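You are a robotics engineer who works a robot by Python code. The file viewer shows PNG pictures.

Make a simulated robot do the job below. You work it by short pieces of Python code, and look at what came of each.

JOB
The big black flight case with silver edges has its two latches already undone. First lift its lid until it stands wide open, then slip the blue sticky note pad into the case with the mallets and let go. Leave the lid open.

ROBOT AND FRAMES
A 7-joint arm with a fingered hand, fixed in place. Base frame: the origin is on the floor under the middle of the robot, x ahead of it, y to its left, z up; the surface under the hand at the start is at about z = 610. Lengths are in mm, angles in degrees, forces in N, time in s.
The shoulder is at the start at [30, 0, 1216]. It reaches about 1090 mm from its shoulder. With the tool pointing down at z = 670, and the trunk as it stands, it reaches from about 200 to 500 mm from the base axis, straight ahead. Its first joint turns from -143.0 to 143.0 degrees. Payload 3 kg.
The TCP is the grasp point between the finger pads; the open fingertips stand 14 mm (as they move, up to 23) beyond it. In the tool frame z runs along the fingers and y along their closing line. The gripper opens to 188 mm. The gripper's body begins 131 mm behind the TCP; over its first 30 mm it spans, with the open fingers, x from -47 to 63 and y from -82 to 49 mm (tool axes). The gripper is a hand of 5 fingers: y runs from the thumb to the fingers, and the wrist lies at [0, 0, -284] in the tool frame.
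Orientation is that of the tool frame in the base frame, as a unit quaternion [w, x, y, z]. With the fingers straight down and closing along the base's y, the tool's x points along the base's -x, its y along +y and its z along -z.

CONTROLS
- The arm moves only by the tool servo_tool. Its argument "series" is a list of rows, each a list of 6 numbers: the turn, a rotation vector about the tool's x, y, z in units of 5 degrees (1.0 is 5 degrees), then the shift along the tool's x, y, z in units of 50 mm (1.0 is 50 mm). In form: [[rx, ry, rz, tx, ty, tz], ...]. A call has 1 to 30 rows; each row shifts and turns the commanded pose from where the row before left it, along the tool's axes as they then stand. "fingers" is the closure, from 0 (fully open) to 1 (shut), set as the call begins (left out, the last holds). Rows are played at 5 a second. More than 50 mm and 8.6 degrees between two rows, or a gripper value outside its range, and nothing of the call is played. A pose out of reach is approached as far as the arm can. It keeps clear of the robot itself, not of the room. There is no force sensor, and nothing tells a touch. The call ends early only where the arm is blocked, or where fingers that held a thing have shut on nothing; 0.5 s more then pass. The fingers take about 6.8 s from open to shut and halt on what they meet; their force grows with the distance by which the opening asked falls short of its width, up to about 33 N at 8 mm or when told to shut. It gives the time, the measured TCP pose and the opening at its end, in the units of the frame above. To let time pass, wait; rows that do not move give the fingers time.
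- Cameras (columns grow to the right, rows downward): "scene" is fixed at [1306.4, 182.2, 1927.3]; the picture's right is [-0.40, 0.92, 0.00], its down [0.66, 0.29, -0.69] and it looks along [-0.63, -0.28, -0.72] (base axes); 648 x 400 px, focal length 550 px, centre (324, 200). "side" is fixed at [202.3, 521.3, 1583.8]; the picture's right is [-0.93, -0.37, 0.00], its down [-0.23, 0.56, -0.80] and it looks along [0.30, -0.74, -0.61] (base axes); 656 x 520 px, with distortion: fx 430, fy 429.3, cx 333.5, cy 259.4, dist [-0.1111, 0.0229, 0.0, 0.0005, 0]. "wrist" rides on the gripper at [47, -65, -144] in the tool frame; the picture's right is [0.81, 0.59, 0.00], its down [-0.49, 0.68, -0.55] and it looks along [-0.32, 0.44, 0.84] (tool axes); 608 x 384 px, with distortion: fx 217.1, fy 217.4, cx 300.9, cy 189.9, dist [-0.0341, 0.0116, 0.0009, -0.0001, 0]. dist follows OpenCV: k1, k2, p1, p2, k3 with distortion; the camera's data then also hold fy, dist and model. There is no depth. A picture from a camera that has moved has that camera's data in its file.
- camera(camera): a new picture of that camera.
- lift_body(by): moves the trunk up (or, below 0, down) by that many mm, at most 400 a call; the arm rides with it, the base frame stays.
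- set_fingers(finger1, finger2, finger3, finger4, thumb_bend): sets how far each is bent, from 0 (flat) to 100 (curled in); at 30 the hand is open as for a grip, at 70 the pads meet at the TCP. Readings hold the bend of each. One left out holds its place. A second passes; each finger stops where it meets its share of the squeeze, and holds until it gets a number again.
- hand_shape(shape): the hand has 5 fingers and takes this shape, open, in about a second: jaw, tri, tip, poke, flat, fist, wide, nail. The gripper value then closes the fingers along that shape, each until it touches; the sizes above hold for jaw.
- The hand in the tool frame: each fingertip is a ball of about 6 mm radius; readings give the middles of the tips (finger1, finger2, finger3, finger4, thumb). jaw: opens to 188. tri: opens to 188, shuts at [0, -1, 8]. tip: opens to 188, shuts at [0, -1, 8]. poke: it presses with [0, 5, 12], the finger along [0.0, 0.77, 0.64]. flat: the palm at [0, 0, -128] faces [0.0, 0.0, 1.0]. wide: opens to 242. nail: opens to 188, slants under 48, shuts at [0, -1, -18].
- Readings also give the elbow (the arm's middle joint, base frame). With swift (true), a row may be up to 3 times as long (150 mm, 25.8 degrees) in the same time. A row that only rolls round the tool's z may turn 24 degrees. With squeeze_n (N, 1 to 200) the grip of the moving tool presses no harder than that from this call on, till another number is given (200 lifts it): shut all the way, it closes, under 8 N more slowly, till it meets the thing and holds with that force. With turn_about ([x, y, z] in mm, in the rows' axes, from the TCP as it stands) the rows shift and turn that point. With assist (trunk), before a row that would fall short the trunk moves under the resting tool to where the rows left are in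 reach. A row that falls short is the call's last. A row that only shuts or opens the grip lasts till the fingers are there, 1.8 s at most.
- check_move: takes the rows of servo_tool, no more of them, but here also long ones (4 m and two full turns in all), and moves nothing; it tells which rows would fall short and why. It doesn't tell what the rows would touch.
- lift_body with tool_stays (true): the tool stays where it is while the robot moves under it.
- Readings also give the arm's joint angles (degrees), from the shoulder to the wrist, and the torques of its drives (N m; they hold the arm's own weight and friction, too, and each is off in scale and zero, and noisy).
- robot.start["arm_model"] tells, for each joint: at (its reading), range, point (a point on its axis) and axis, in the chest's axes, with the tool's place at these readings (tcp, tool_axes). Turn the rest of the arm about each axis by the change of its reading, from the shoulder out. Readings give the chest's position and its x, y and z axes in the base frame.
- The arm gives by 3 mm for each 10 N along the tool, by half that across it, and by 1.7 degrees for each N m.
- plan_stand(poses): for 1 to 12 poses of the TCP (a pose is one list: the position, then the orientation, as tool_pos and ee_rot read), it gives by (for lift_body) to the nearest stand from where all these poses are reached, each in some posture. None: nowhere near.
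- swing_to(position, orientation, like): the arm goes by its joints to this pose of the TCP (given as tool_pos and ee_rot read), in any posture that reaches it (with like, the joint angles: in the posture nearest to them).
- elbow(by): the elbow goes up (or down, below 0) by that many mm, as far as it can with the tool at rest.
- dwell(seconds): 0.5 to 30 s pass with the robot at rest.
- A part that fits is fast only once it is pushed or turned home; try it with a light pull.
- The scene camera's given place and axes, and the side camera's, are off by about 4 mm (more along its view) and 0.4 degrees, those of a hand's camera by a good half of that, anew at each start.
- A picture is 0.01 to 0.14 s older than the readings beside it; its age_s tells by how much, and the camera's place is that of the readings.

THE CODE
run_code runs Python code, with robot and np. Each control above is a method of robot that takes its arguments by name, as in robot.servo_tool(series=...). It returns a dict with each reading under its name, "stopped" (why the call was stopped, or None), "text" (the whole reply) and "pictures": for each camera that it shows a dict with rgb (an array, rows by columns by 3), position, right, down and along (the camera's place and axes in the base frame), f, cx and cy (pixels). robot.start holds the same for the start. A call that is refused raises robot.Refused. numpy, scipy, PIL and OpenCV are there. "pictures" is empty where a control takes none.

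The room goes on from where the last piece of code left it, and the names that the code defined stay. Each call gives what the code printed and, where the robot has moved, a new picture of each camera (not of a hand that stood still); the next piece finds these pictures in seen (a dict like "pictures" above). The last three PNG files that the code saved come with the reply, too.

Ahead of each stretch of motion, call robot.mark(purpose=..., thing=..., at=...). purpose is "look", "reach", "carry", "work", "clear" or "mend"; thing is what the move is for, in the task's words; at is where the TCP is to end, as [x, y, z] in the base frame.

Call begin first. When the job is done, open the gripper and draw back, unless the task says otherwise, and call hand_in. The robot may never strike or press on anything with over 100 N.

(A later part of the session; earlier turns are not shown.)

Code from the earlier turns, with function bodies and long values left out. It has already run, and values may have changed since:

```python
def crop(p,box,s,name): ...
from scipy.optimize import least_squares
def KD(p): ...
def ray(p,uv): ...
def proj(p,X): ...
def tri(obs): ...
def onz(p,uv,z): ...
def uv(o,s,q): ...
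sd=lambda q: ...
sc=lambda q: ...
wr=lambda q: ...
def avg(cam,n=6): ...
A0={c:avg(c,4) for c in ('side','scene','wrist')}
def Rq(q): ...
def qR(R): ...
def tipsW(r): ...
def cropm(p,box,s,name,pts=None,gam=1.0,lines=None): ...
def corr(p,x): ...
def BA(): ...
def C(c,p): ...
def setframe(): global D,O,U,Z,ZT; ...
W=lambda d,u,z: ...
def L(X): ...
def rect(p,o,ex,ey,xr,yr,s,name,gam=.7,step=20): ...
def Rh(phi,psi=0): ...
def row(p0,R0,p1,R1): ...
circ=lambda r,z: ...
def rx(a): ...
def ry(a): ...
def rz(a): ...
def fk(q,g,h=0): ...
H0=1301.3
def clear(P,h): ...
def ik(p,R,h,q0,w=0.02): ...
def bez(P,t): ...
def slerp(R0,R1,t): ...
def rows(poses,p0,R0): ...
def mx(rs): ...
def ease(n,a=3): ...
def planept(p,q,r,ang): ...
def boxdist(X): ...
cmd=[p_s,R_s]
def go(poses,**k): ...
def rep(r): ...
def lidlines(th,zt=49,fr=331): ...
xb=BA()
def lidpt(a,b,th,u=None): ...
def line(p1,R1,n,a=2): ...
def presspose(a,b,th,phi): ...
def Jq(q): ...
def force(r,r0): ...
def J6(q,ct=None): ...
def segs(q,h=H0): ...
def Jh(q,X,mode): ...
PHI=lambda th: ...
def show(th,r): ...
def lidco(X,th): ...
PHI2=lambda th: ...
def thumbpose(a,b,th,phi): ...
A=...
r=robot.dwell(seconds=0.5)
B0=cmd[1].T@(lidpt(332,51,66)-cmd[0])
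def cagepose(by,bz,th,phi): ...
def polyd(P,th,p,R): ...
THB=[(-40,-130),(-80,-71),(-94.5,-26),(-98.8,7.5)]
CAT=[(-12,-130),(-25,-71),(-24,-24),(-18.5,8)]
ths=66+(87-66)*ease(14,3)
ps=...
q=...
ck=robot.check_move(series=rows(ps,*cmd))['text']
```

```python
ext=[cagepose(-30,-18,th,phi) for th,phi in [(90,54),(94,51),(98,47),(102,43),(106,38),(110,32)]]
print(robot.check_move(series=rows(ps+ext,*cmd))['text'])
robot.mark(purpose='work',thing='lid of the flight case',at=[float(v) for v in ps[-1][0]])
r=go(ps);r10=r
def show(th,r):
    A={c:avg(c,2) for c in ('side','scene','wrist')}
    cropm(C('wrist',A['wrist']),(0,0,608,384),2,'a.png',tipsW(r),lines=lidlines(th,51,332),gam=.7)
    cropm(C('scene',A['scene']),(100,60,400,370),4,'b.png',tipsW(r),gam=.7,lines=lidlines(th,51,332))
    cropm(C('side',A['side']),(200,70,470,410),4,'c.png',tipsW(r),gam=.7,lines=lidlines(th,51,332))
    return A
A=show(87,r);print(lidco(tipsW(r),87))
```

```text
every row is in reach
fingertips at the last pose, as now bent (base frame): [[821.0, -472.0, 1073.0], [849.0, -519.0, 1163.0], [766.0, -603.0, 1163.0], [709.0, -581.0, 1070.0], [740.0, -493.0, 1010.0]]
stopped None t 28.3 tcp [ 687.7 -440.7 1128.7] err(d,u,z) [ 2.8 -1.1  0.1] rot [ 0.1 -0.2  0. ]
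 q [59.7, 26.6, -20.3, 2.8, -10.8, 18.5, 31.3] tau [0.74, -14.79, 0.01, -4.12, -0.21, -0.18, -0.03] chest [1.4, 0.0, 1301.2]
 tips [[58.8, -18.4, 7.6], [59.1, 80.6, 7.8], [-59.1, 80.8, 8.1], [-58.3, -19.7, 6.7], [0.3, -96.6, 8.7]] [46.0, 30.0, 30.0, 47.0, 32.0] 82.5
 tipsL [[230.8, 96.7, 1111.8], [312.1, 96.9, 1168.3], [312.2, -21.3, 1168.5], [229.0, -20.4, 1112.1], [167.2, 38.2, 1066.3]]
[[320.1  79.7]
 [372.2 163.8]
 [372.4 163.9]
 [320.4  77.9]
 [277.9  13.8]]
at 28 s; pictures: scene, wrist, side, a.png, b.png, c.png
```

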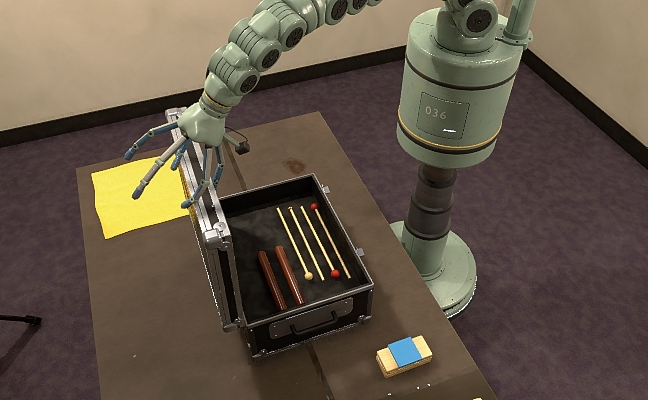

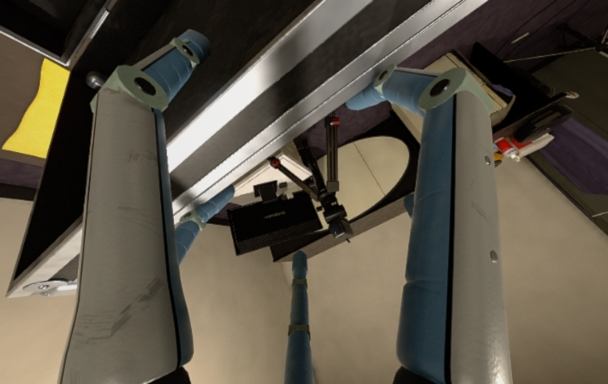

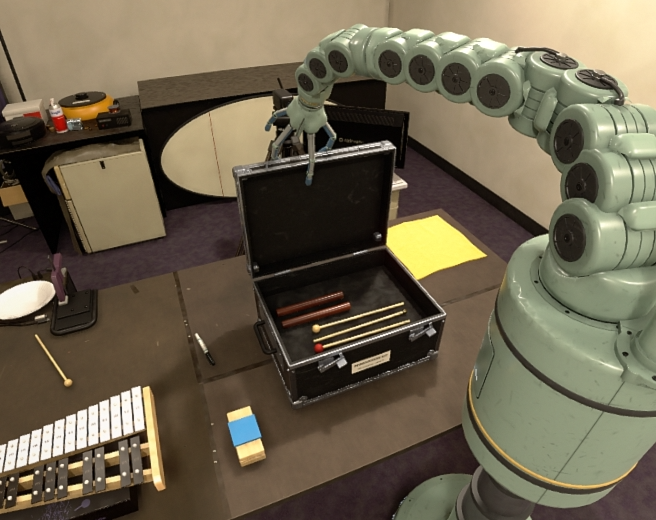

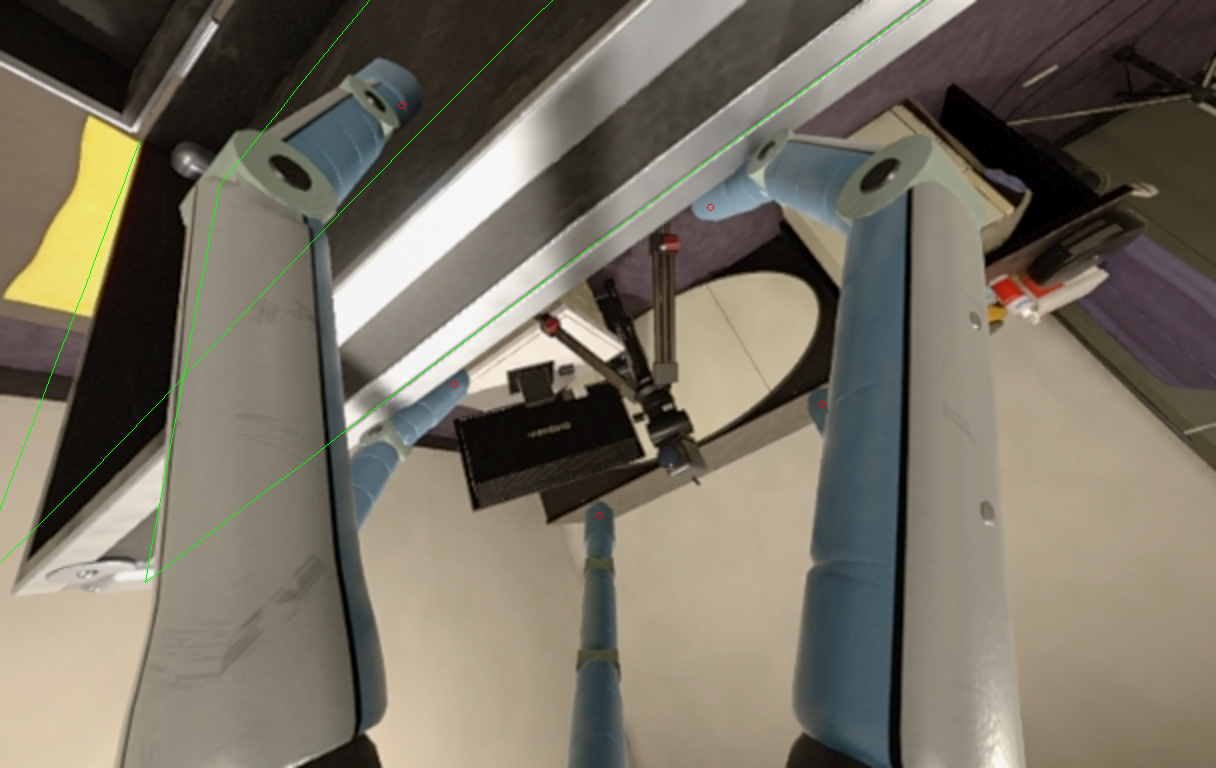

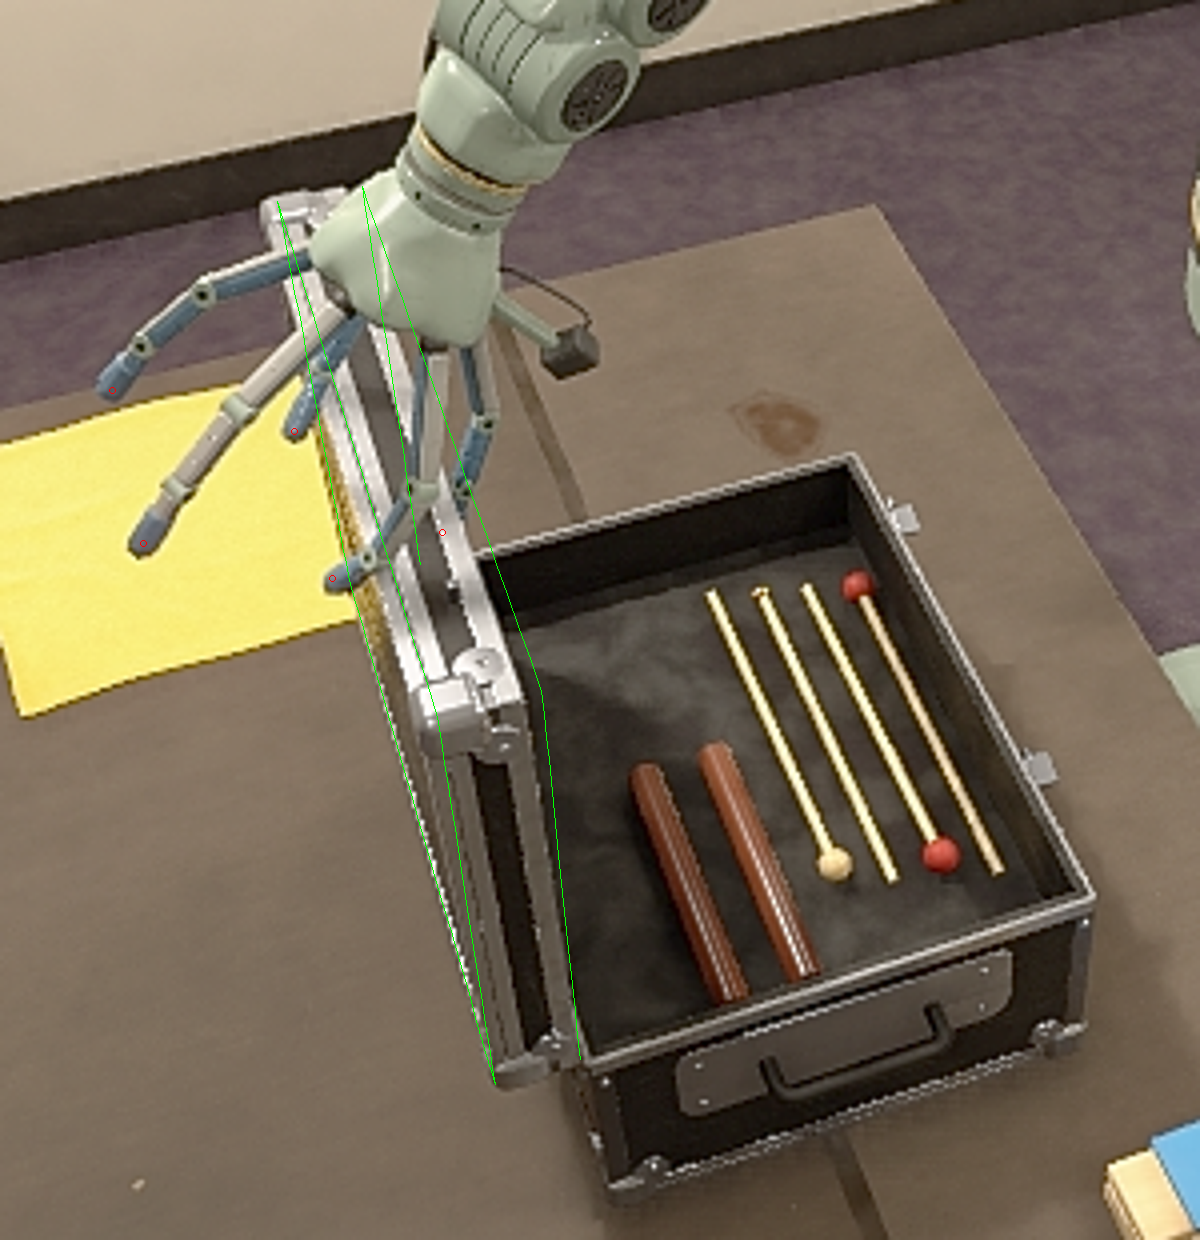

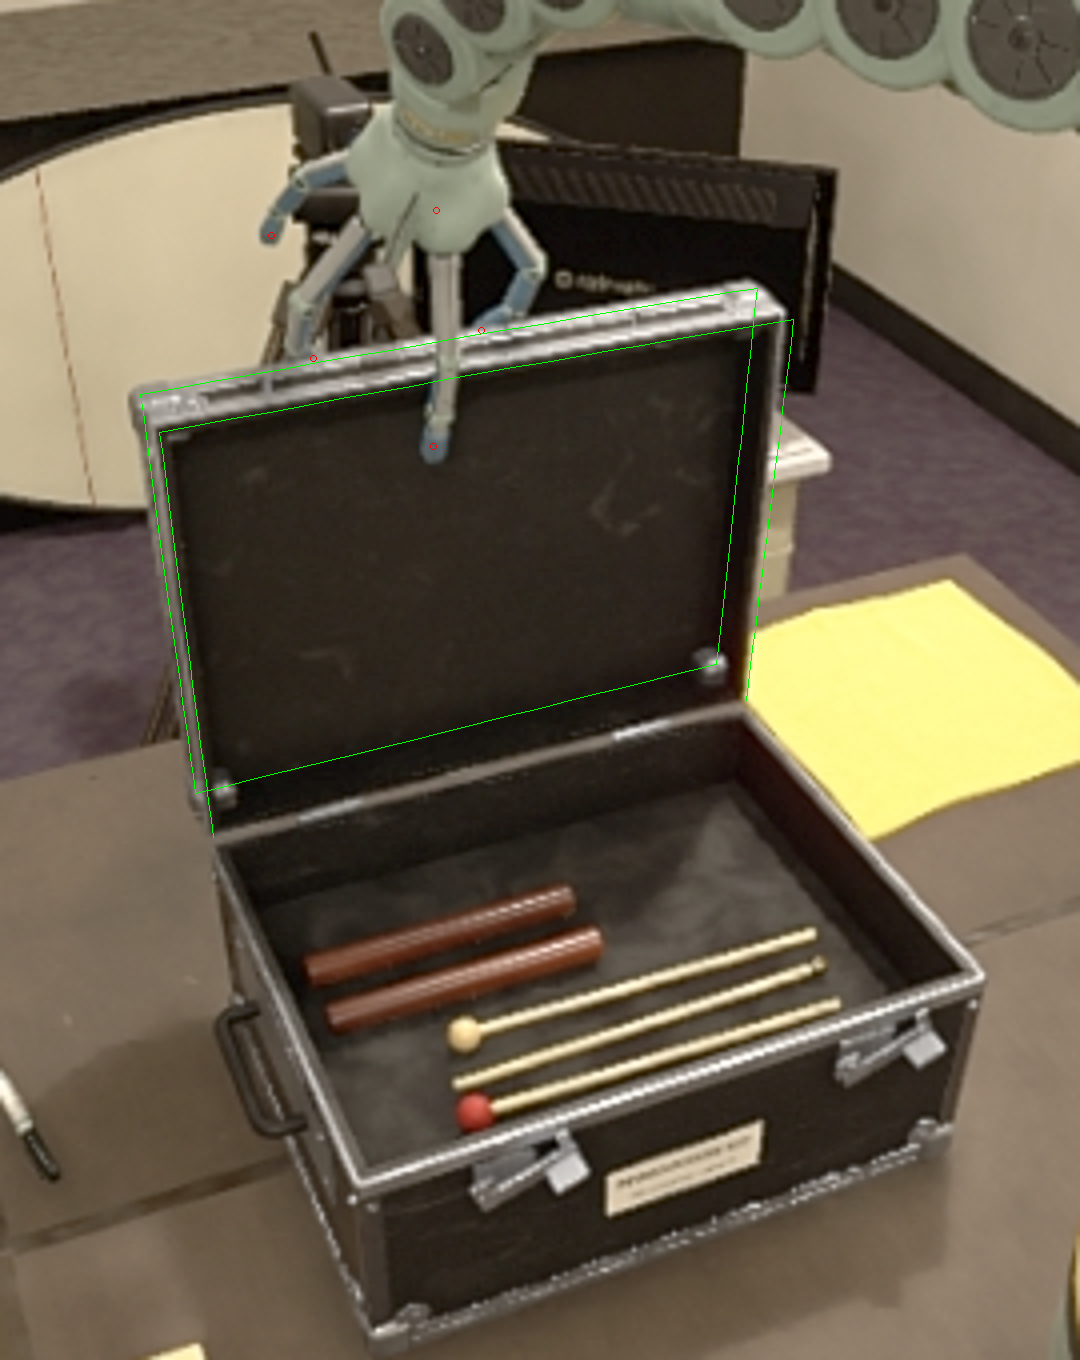

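```python
def lidangle(p,pts,a=332,b=51,th0=90):
    out=[]
    for q in pts:
        o,d=ray(p,q);n=np.cross(d,U);n/=np.linalg.norm(n)
        out.append(least_squares(lambda t:(lidpt(a,b,t[0])-o)@n,[th0]).x[0])
    return np.array(out)
cw=C('wrist',A['wrist'])
print(lidangle(cw,[uv((0,0),2,q) for q in [(972,0),(690,205),(470,365)]]),lidangle(cw,[uv((0,0),2,q) for q in [(640,0),(335,290),(17,592)]],b=0))
thl=lidangle(cw,[uv((0,0),2,(690,205))])[0]
pm,Rm=np.array(r['tool_pos']),Rq(r['ee_rot'])
print(Rm.T@(lidpt(332,51,thl)-pm),polyd(THB,thl,pm,Rm),polyd(CAT,thl,pm,Rm))
TH0=[(-40,-130),(-87,-76),(-118,-41),(-142,-16)]
for th,phi,bz in [(95,50,-10),(100,45,-10),(105,39,-8),(110,32,-6)]:
    p,R=cagepose(-28,bz,th,phi)
    print(th,polyd(CAT,th,p,R),[float(polyd(THB,th-k,p,R)) for k in range(0,10)],[float(polyd(TH0,th-k,p,R)) for k in range(0,10)])
```

```text
[88.7 89.  89.2] [88.7 88.9 89.1]
[  1.1 -27.7  -9.8] 10.0 -0.4
95 -0.2 [11.3, 6.3, 1.2, -3.8, -6.5, -6.5, -6.5, -6.5, -6.5, -6.5] [29.9, 24.3, 18.7, 13.1, 7.4, 1.6, -4.2, -6.5, -6.5, -6.5]
100 -0.2 [10.8, 6.2, 1.6, -3.0, -6.5, -6.5, -6.5, -6.5, -6.5, -6.5] [29.3, 23.8, 18.3, 12.8, 7.3, 1.8, -3.7, -6.5, -6.5, -6.5]
105 0.2 [-0.9, -5.4, -6.5, -6.5, -6.5, -6.5, -6.5, -6.5, -6.5, -6.5] [31.8, 26.7, 21.5, 16.4, 11.2, 5.9, 0.6, -4.3, -6.5, -6.5]
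110 0.5 [-6.5, -6.5, -6.5, -6.5, -6.5, -6.5, -6.5, -6.5, -6.5, -6.5] [18.0, 14.1, 10.2, 6.4, 2.5, -1.3, -5.2, -6.5, -6.5, -6.5]
at 28 s; pictures: none, as the robot has not moved
```

```python
PH3=lambda th:np.interp(th,[89,95,100,105,110],[55,51,46,40,33])
Bc=cmd[1].T@(lidpt(332,51,88.6)-cmd[0]);print(Bc)
ps=[cagepose(-28,-12,th,PH3(th)) for th in 88.6+(96-88.6)*ease(6,2)]
robot.mark(purpose='work',thing='lid of the flight case',at=[float(v) for v in ps[-1][0]])
r=robot.set_fingers(thumb_bend=0);rep(r)
if r['fingertips'][4][1]<-115 and abs(r['fingertips'][0][0])<70:
    r=go(ps);A=show(96,r)
```

```text
[  0.  -27.   -9.8]
stopped None t 29.6 tcp [ 687.8 -440.7 1129.1] err(d,u,z) [ 2.9 -1.1  0.5] rot [ 0.1 -0.2  0. ]
 q [59.7, 26.6, -20.3, 2.8, -10.7, 18.5, 31.2] tau [0.37, -13.09, 0.84, -2.42, -0.24, 0.48, 0.01] chest [1.4, 0.0, 1301.2]
 tips [[59.4, -18.8, 7.6], [59.1, 80.6, 7.8], [-59.1, 80.8, 8.1], [-60.3, -18.9, 8.5], [-0.4, -146.9, -20.5]] [46.0, 30.0, 30.0, 46.0, 13.0] 127.5
 tipsL [[230.6, 97.3, 1112.0], [312.2, 97.0, 1168.7], [312.2, -21.2, 1168.9], [230.7, -22.4, 1111.5], [109.3, 37.7, 1061.8]]
stopped None t 31.4 tcp [ 717.7 -469.5 1121.1] err(d,u,z) [ 0.4 -0.1 -0.6] rot [ 0.3  0.1 -0.1]
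 q [53.9, 30.1, -16.1, -0.5, -18.1, 18.6, 28.8] tau [1.46, -10.75, -0.76, 0.54, -0.13, 2.24, -0.11] chest [1.4, 0.0, 1301.2]
 tips [[59.4, -18.8, 7.6], [59.1, 80.6, 7.8], [-59.1, 80.8, 8.1], [-56.6, -18.9, 5.9], [-0.5, -141.2, -17.5]] [46.0, 30.0, 30.0, 47.0, 13.0] 122.0
 tipsL [[273.2, 98.2, 1103.2], [349.8, 98.2, 1166.6], [350.5, -20.0, 1166.5], [272.4, -17.8, 1104.5], [163.2, 38.0, 1044.3]]
at 31 s; pictures: scene, wrist, side, a.png, b.png, c.png
```

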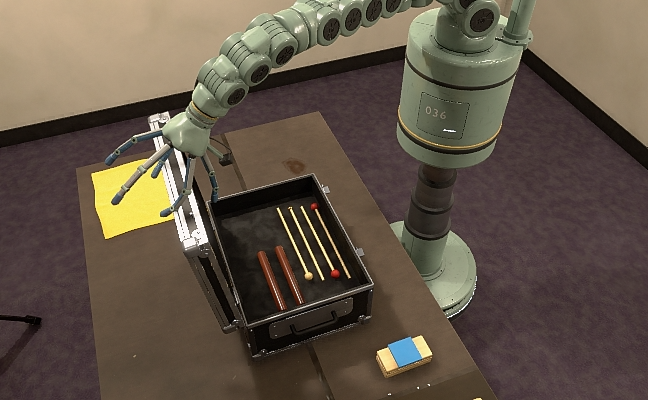

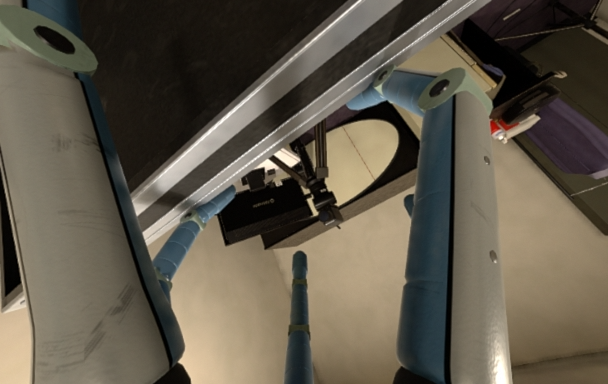

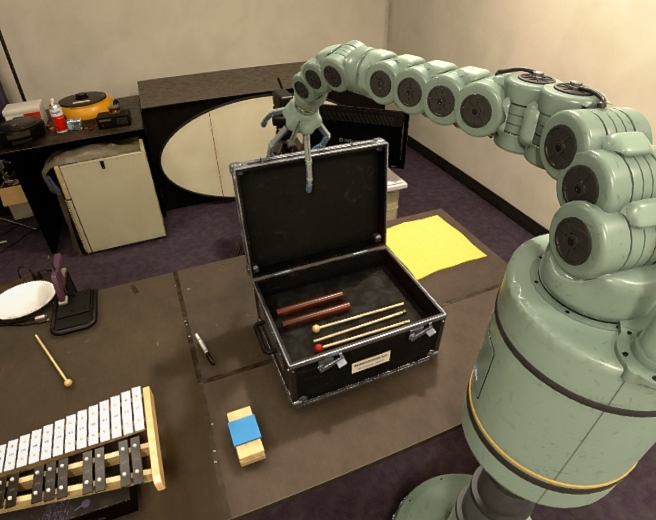

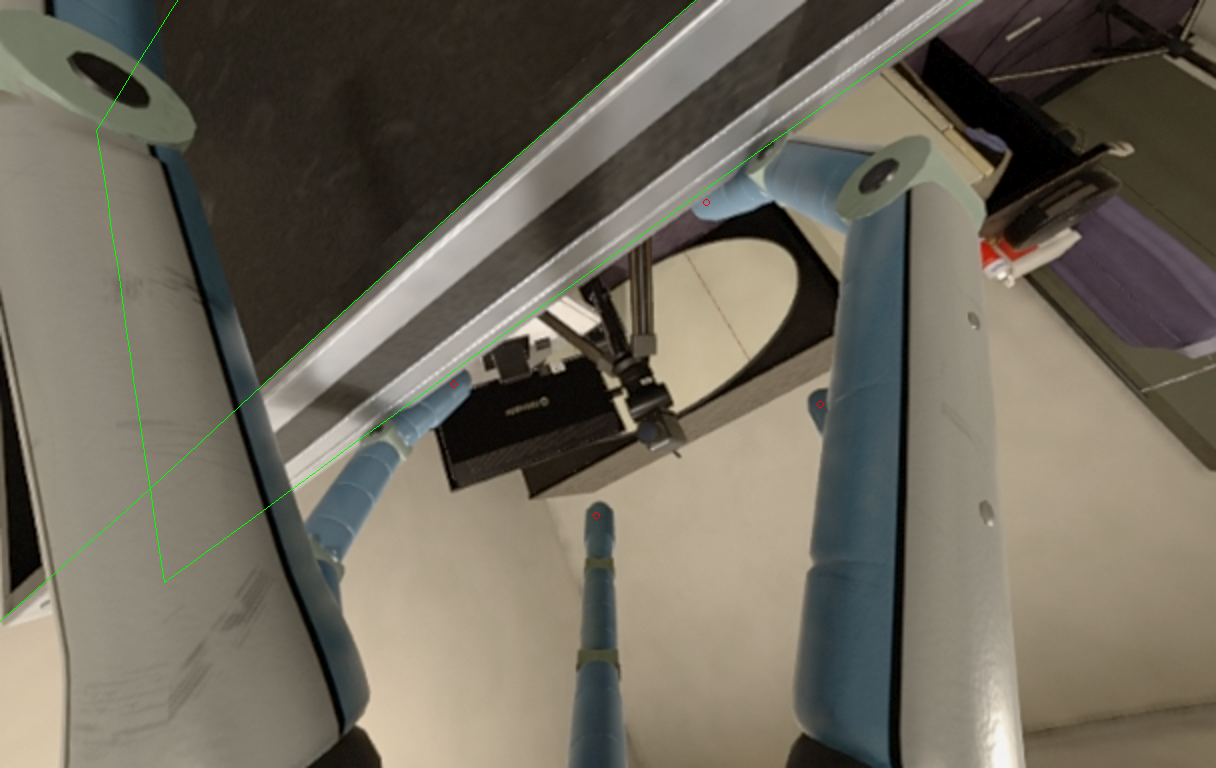

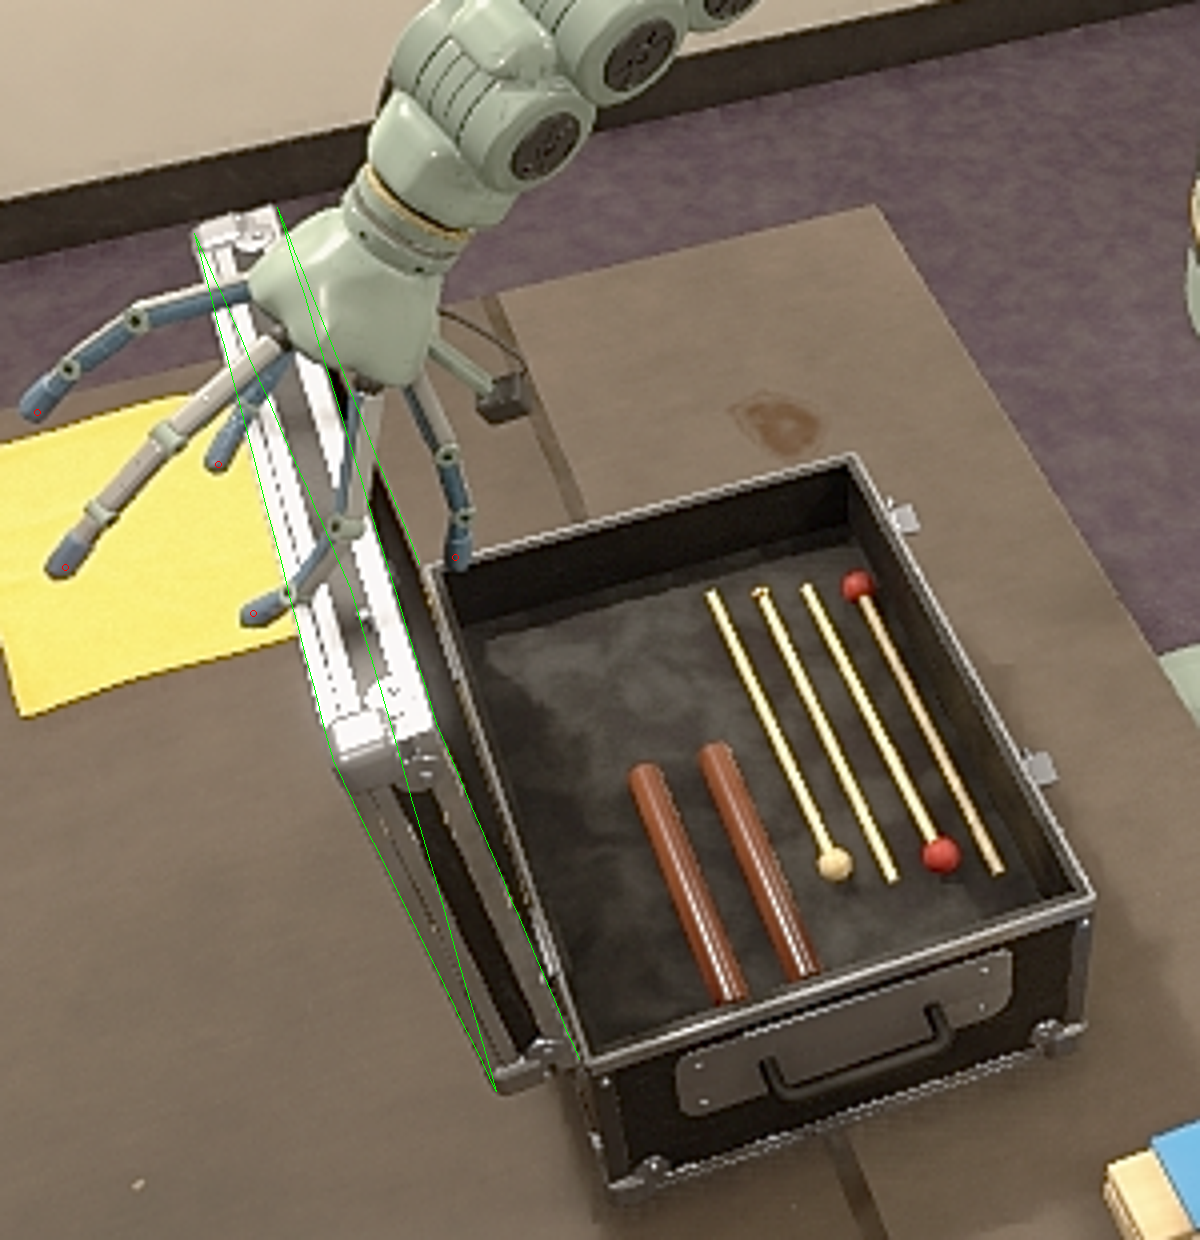

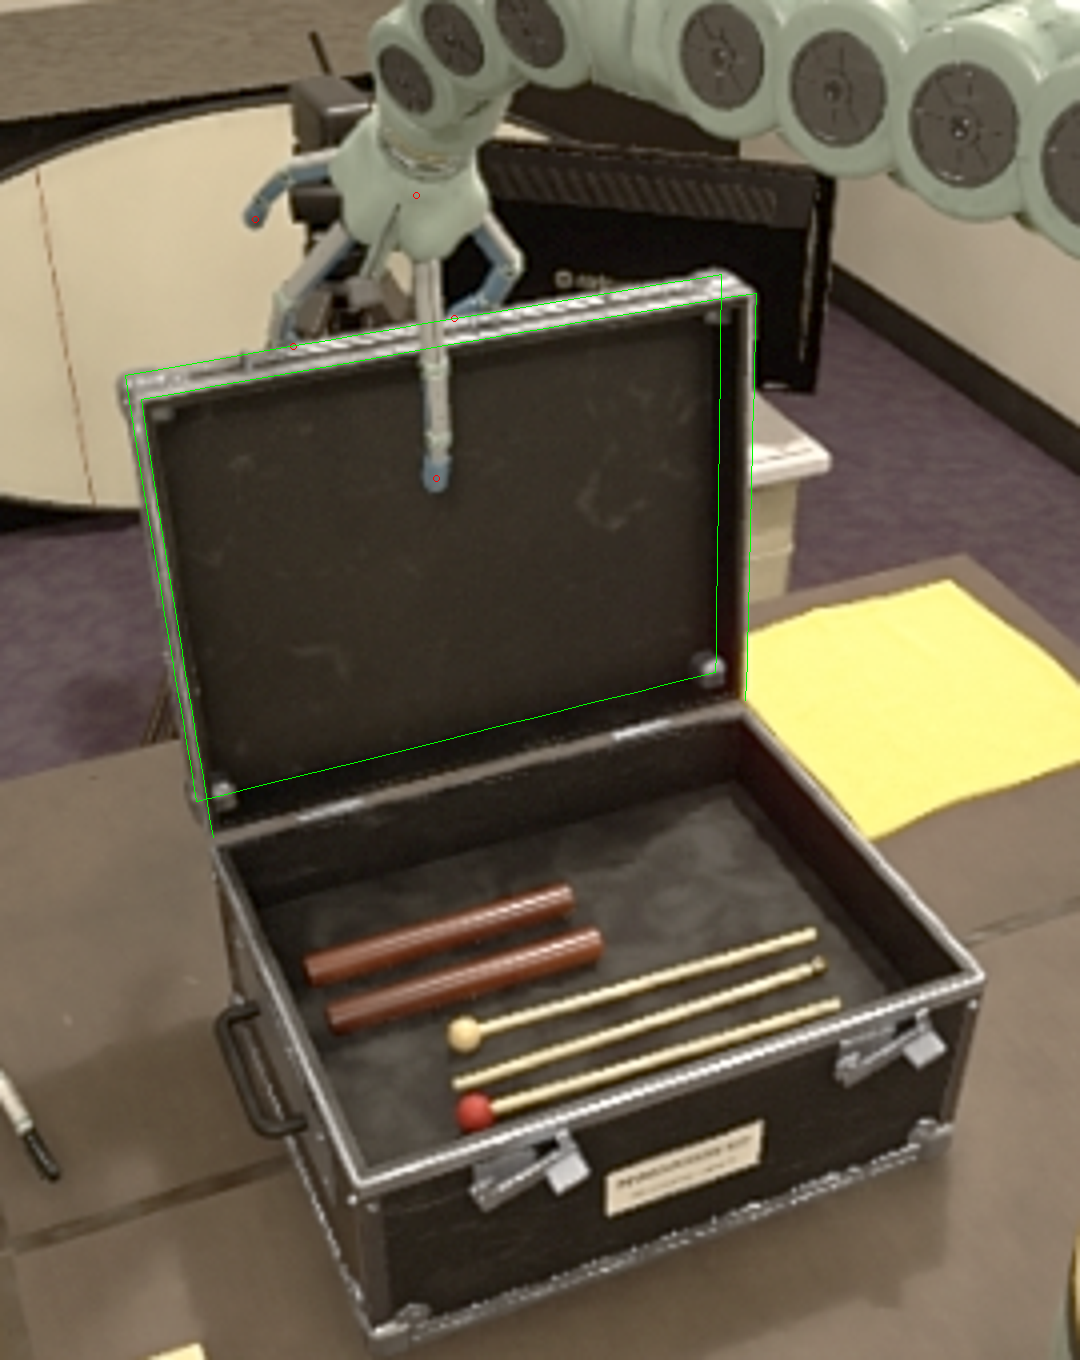

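```python
ps=[cagepose(-28,-12,th,PH3(th)) for th in 96+(102.5-96)*ease(5,2)]
ck=robot.check_move(series=rows(ps,*cmd))['text'];print(ck)
robot.mark(purpose='work',thing='lid of the flight case',at=[float(v) for v in ps[-1][0]])
if ck.startswith('every'):
    r=go(ps);A=show(102.5,r)
```

```text
every row is in reach
fingertips at the last pose, as now bent (base frame): [[779.0, -449.0, 1094.0], [827.0, -497.0, 1167.0], [743.0, -580.0, 1167.0], [695.0, -529.0, 1095.0], [665.0, -418.0, 1022.0]]
stopped None t 33.1 tcp [ 743.  -496.1 1112.7] err(d,u,z) [ 2.2 -0.9 -0.7] rot [-0.1  0.  -0.1]
 q [50.6, 32.0, -13.9, -1.2, -25.2, 15.7, 31.2] tau [1.31, -17.16, -1.66, -5.11, -0.39, -0.67, -0.08] chest [1.4, -0.1, 1301.2]
 tips [[60.1, -19.9, 7.7], [59.1, 80.6, 7.8], [-59.1, 80.8, 8.1], [-58.4, -19.2, 7.7], [-0.5, -141.2, -17.5]] [46.0, 30.0, 30.0, 46.0, 13.0] 122.3
 tipsL [[311.7, 98.1, 1092.8], [380.2, 97.3, 1166.3], [380.7, -20.9, 1166.4], [312.3, -20.4, 1093.4], [210.7, 37.4, 1021.3]]
at 33 s; pictures: scene, wrist, side, a.png, b.png, c.png
```

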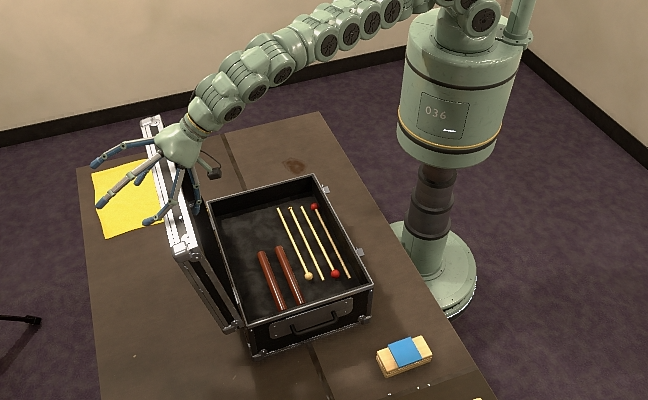

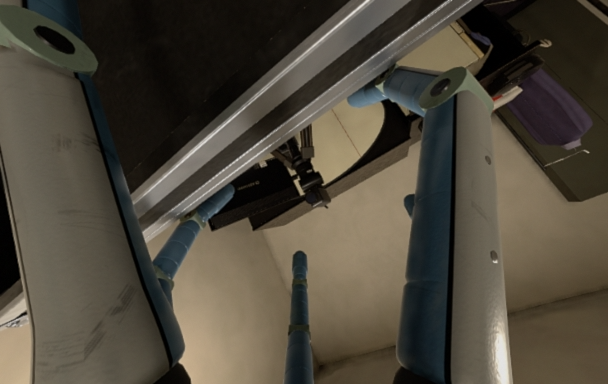

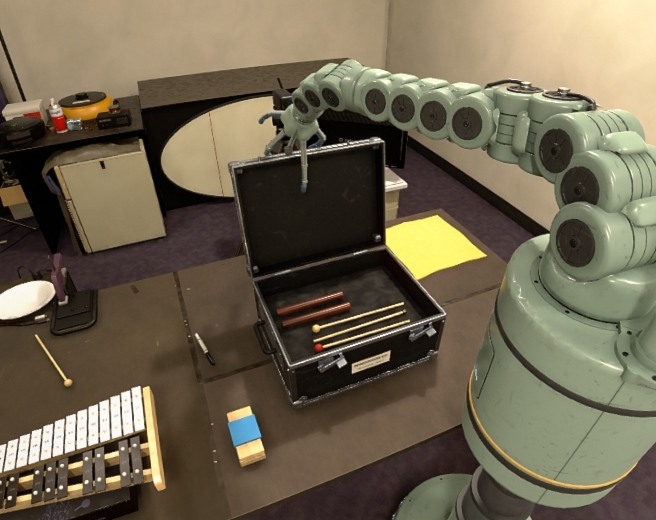

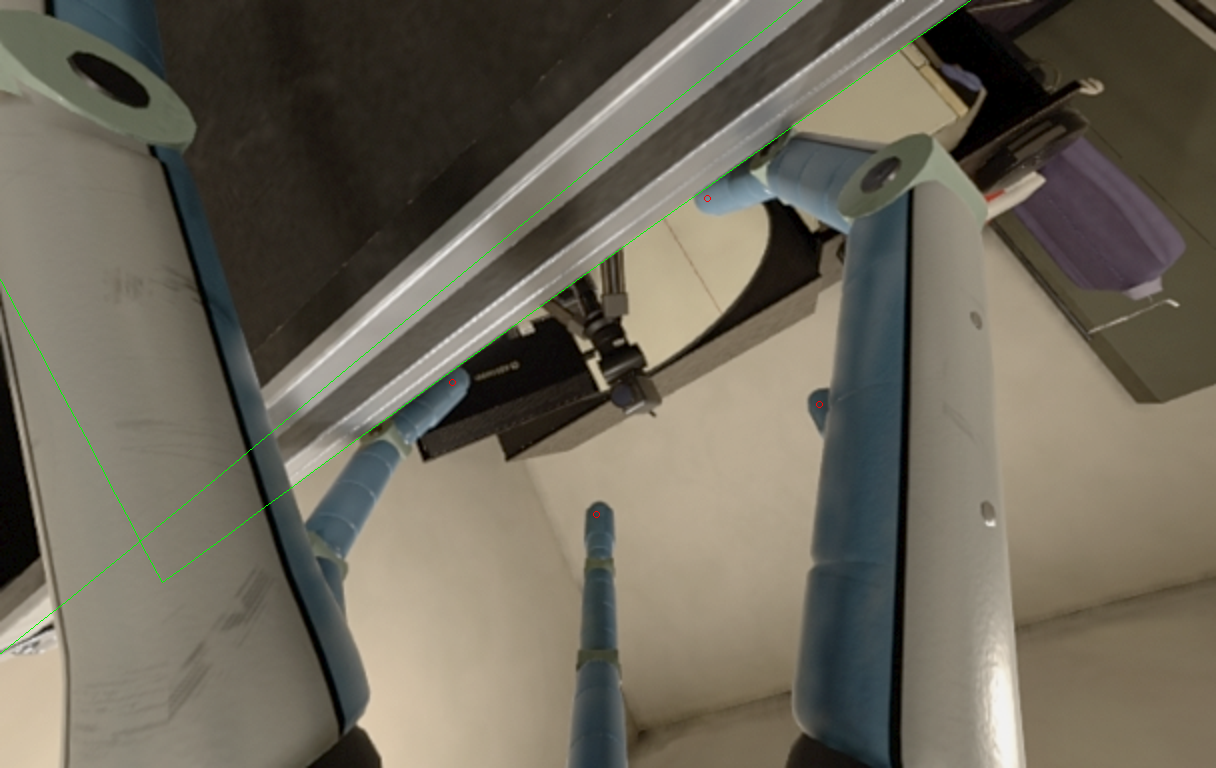

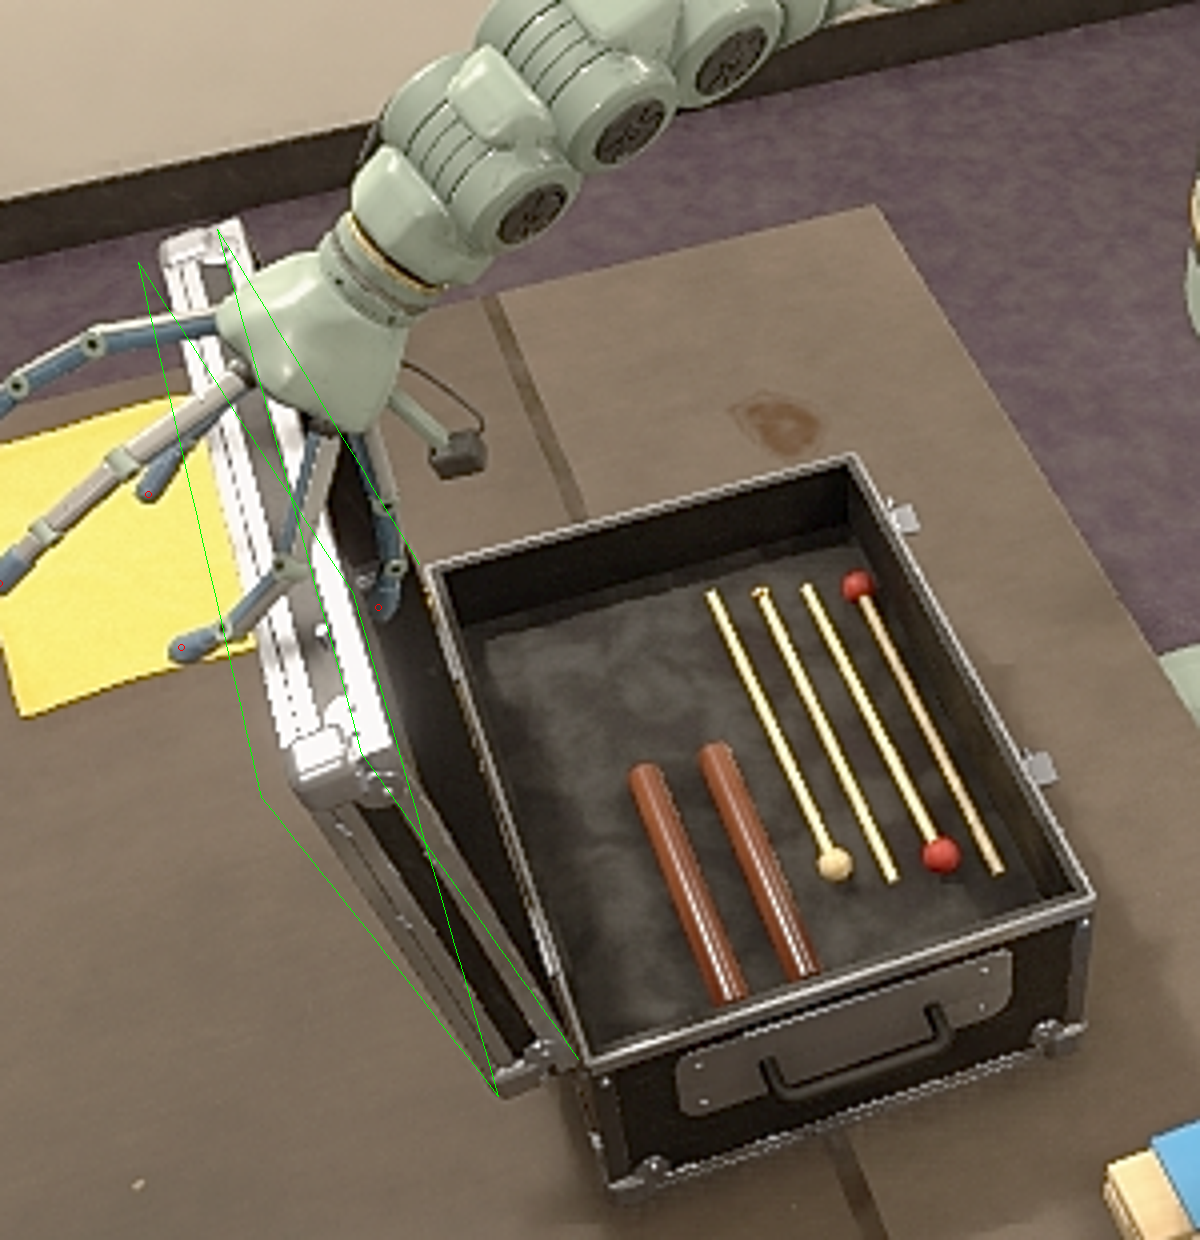

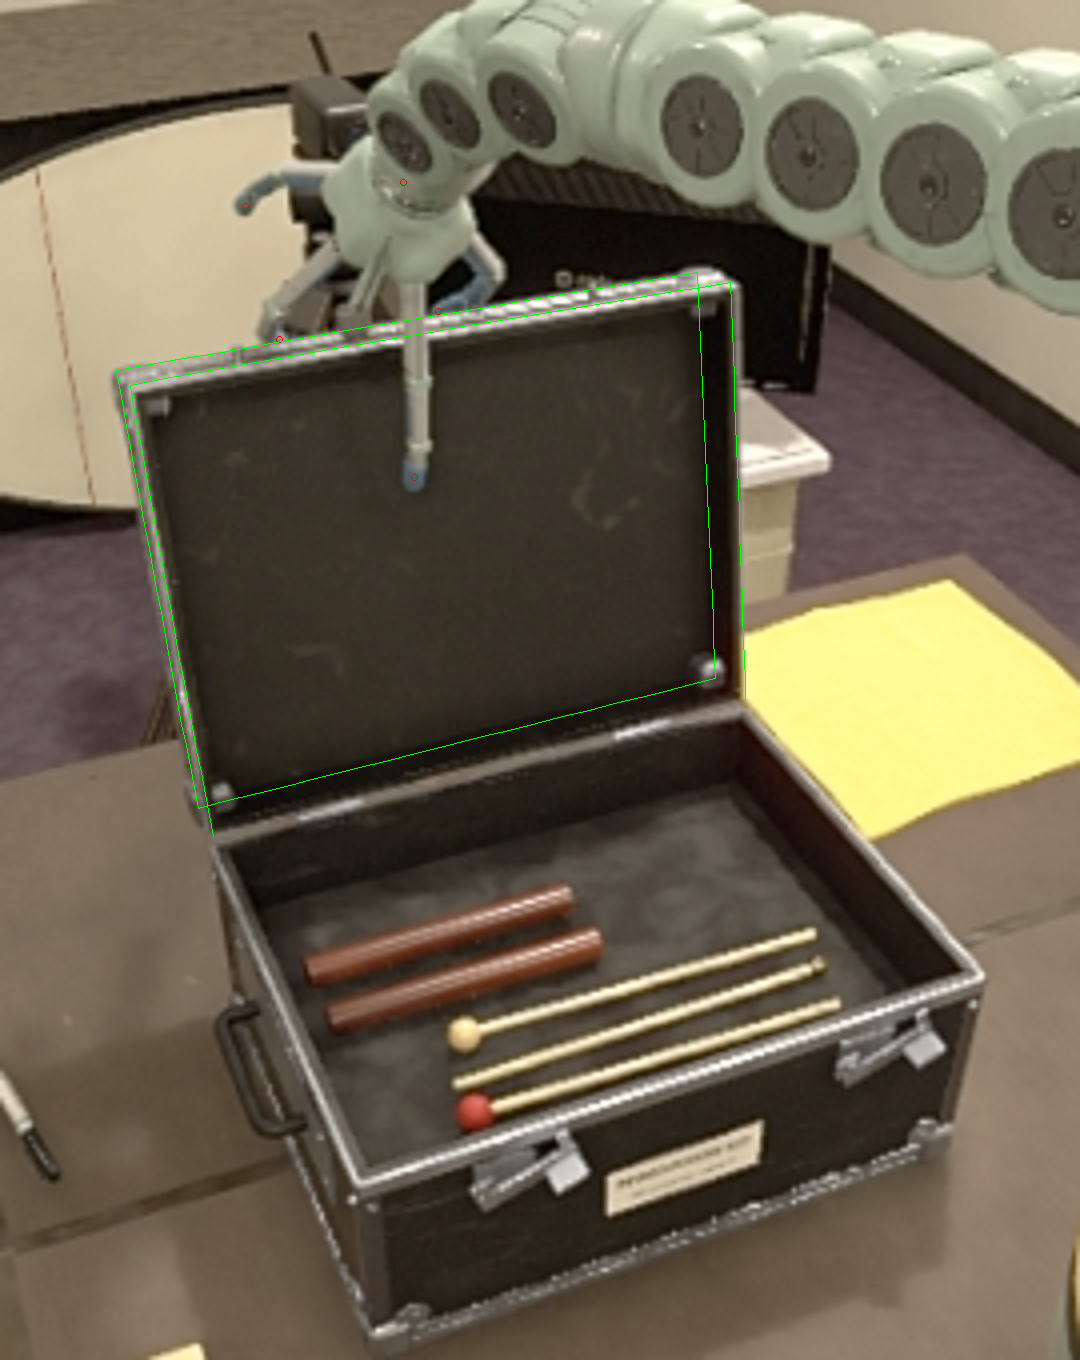

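```python
AO=A;cs=C('scene',A['scene']);cd=C('side',A['side'])
print(lidangle(cs,[uv((100,60),4,(240,218)),uv((100,60),4,(392,745))],b=0))
s_=lambda q:(cs,uv((100,60),4,q));d_=lambda q:(cd,uv((200,70),4,q))
for n,a,b in [('woodball',(834,863),(464,1033)),('redball',(940,854),(474,1111)),('end1',(711,594),(813,933)),('brass',(760,594),(820,965)),('end3',(807,587),(837,1004)),('clave1 end',(643,770),(570,897)),('clave2 end',(712,749),(599,941)),('floor corner',(470,636),(738,780))]:
    X,e=tri([s_(a),d_(b)]);print(n,L(X),e)
rect(cs,W(0,0,716),U,D,(240,-240),(190,-190),3,'a.png')
cropm(C('side',A0['side']),(215,398,280,473),14,'b.png')
cropm(C('scene',A0['scene']),(368,328,440,385),16,'c.png')
print(L(xb[24:39].reshape(-1,3)))
```

```text
[100.   99.9]
woodball [-32.  101.7 738.2] [array([0.2, 0.3]), array([ 0.2, -0.2])]
redball [-99.9 121.2 740. ] [array([0.2, 0.2]), array([ 0.1, -0.2])]
end1 [ -31.4 -168.2  729.7] [array([0.1, 0.1]), array([ 0.1, -0.1])]
brass [ -64.9 -153.6  732.3] [array([-0. , -0.1]), array([-0.1,  0.1])]
end3 [-100.4 -147.6  730.4] [array([0.2, 0.3]), array([ 0.2, -0.3])]
clave1 end [ 64.2 -18.7 738.6] [array([0.2, 0.3]), array([ 0.2, -0.3])]
clave2 end [ 14.2 -19.2 738.2] [array([0.2, 0.4]), array([ 0.3, -0.3])]
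floor corner [ 146.5 -199.5  727.6] [array([-0.5, -1.2]), array([-0.8,  0.9])]
[[-167.1  385.2  652.1]
 [-167.7  320.1  654.5]
 [-233.1  318.9  651.9]
 [-233.   384.7  650.7]
 [-266.3  381.2  644.9]]
at 33 s; pictures: a.png, b.png, c.png
```

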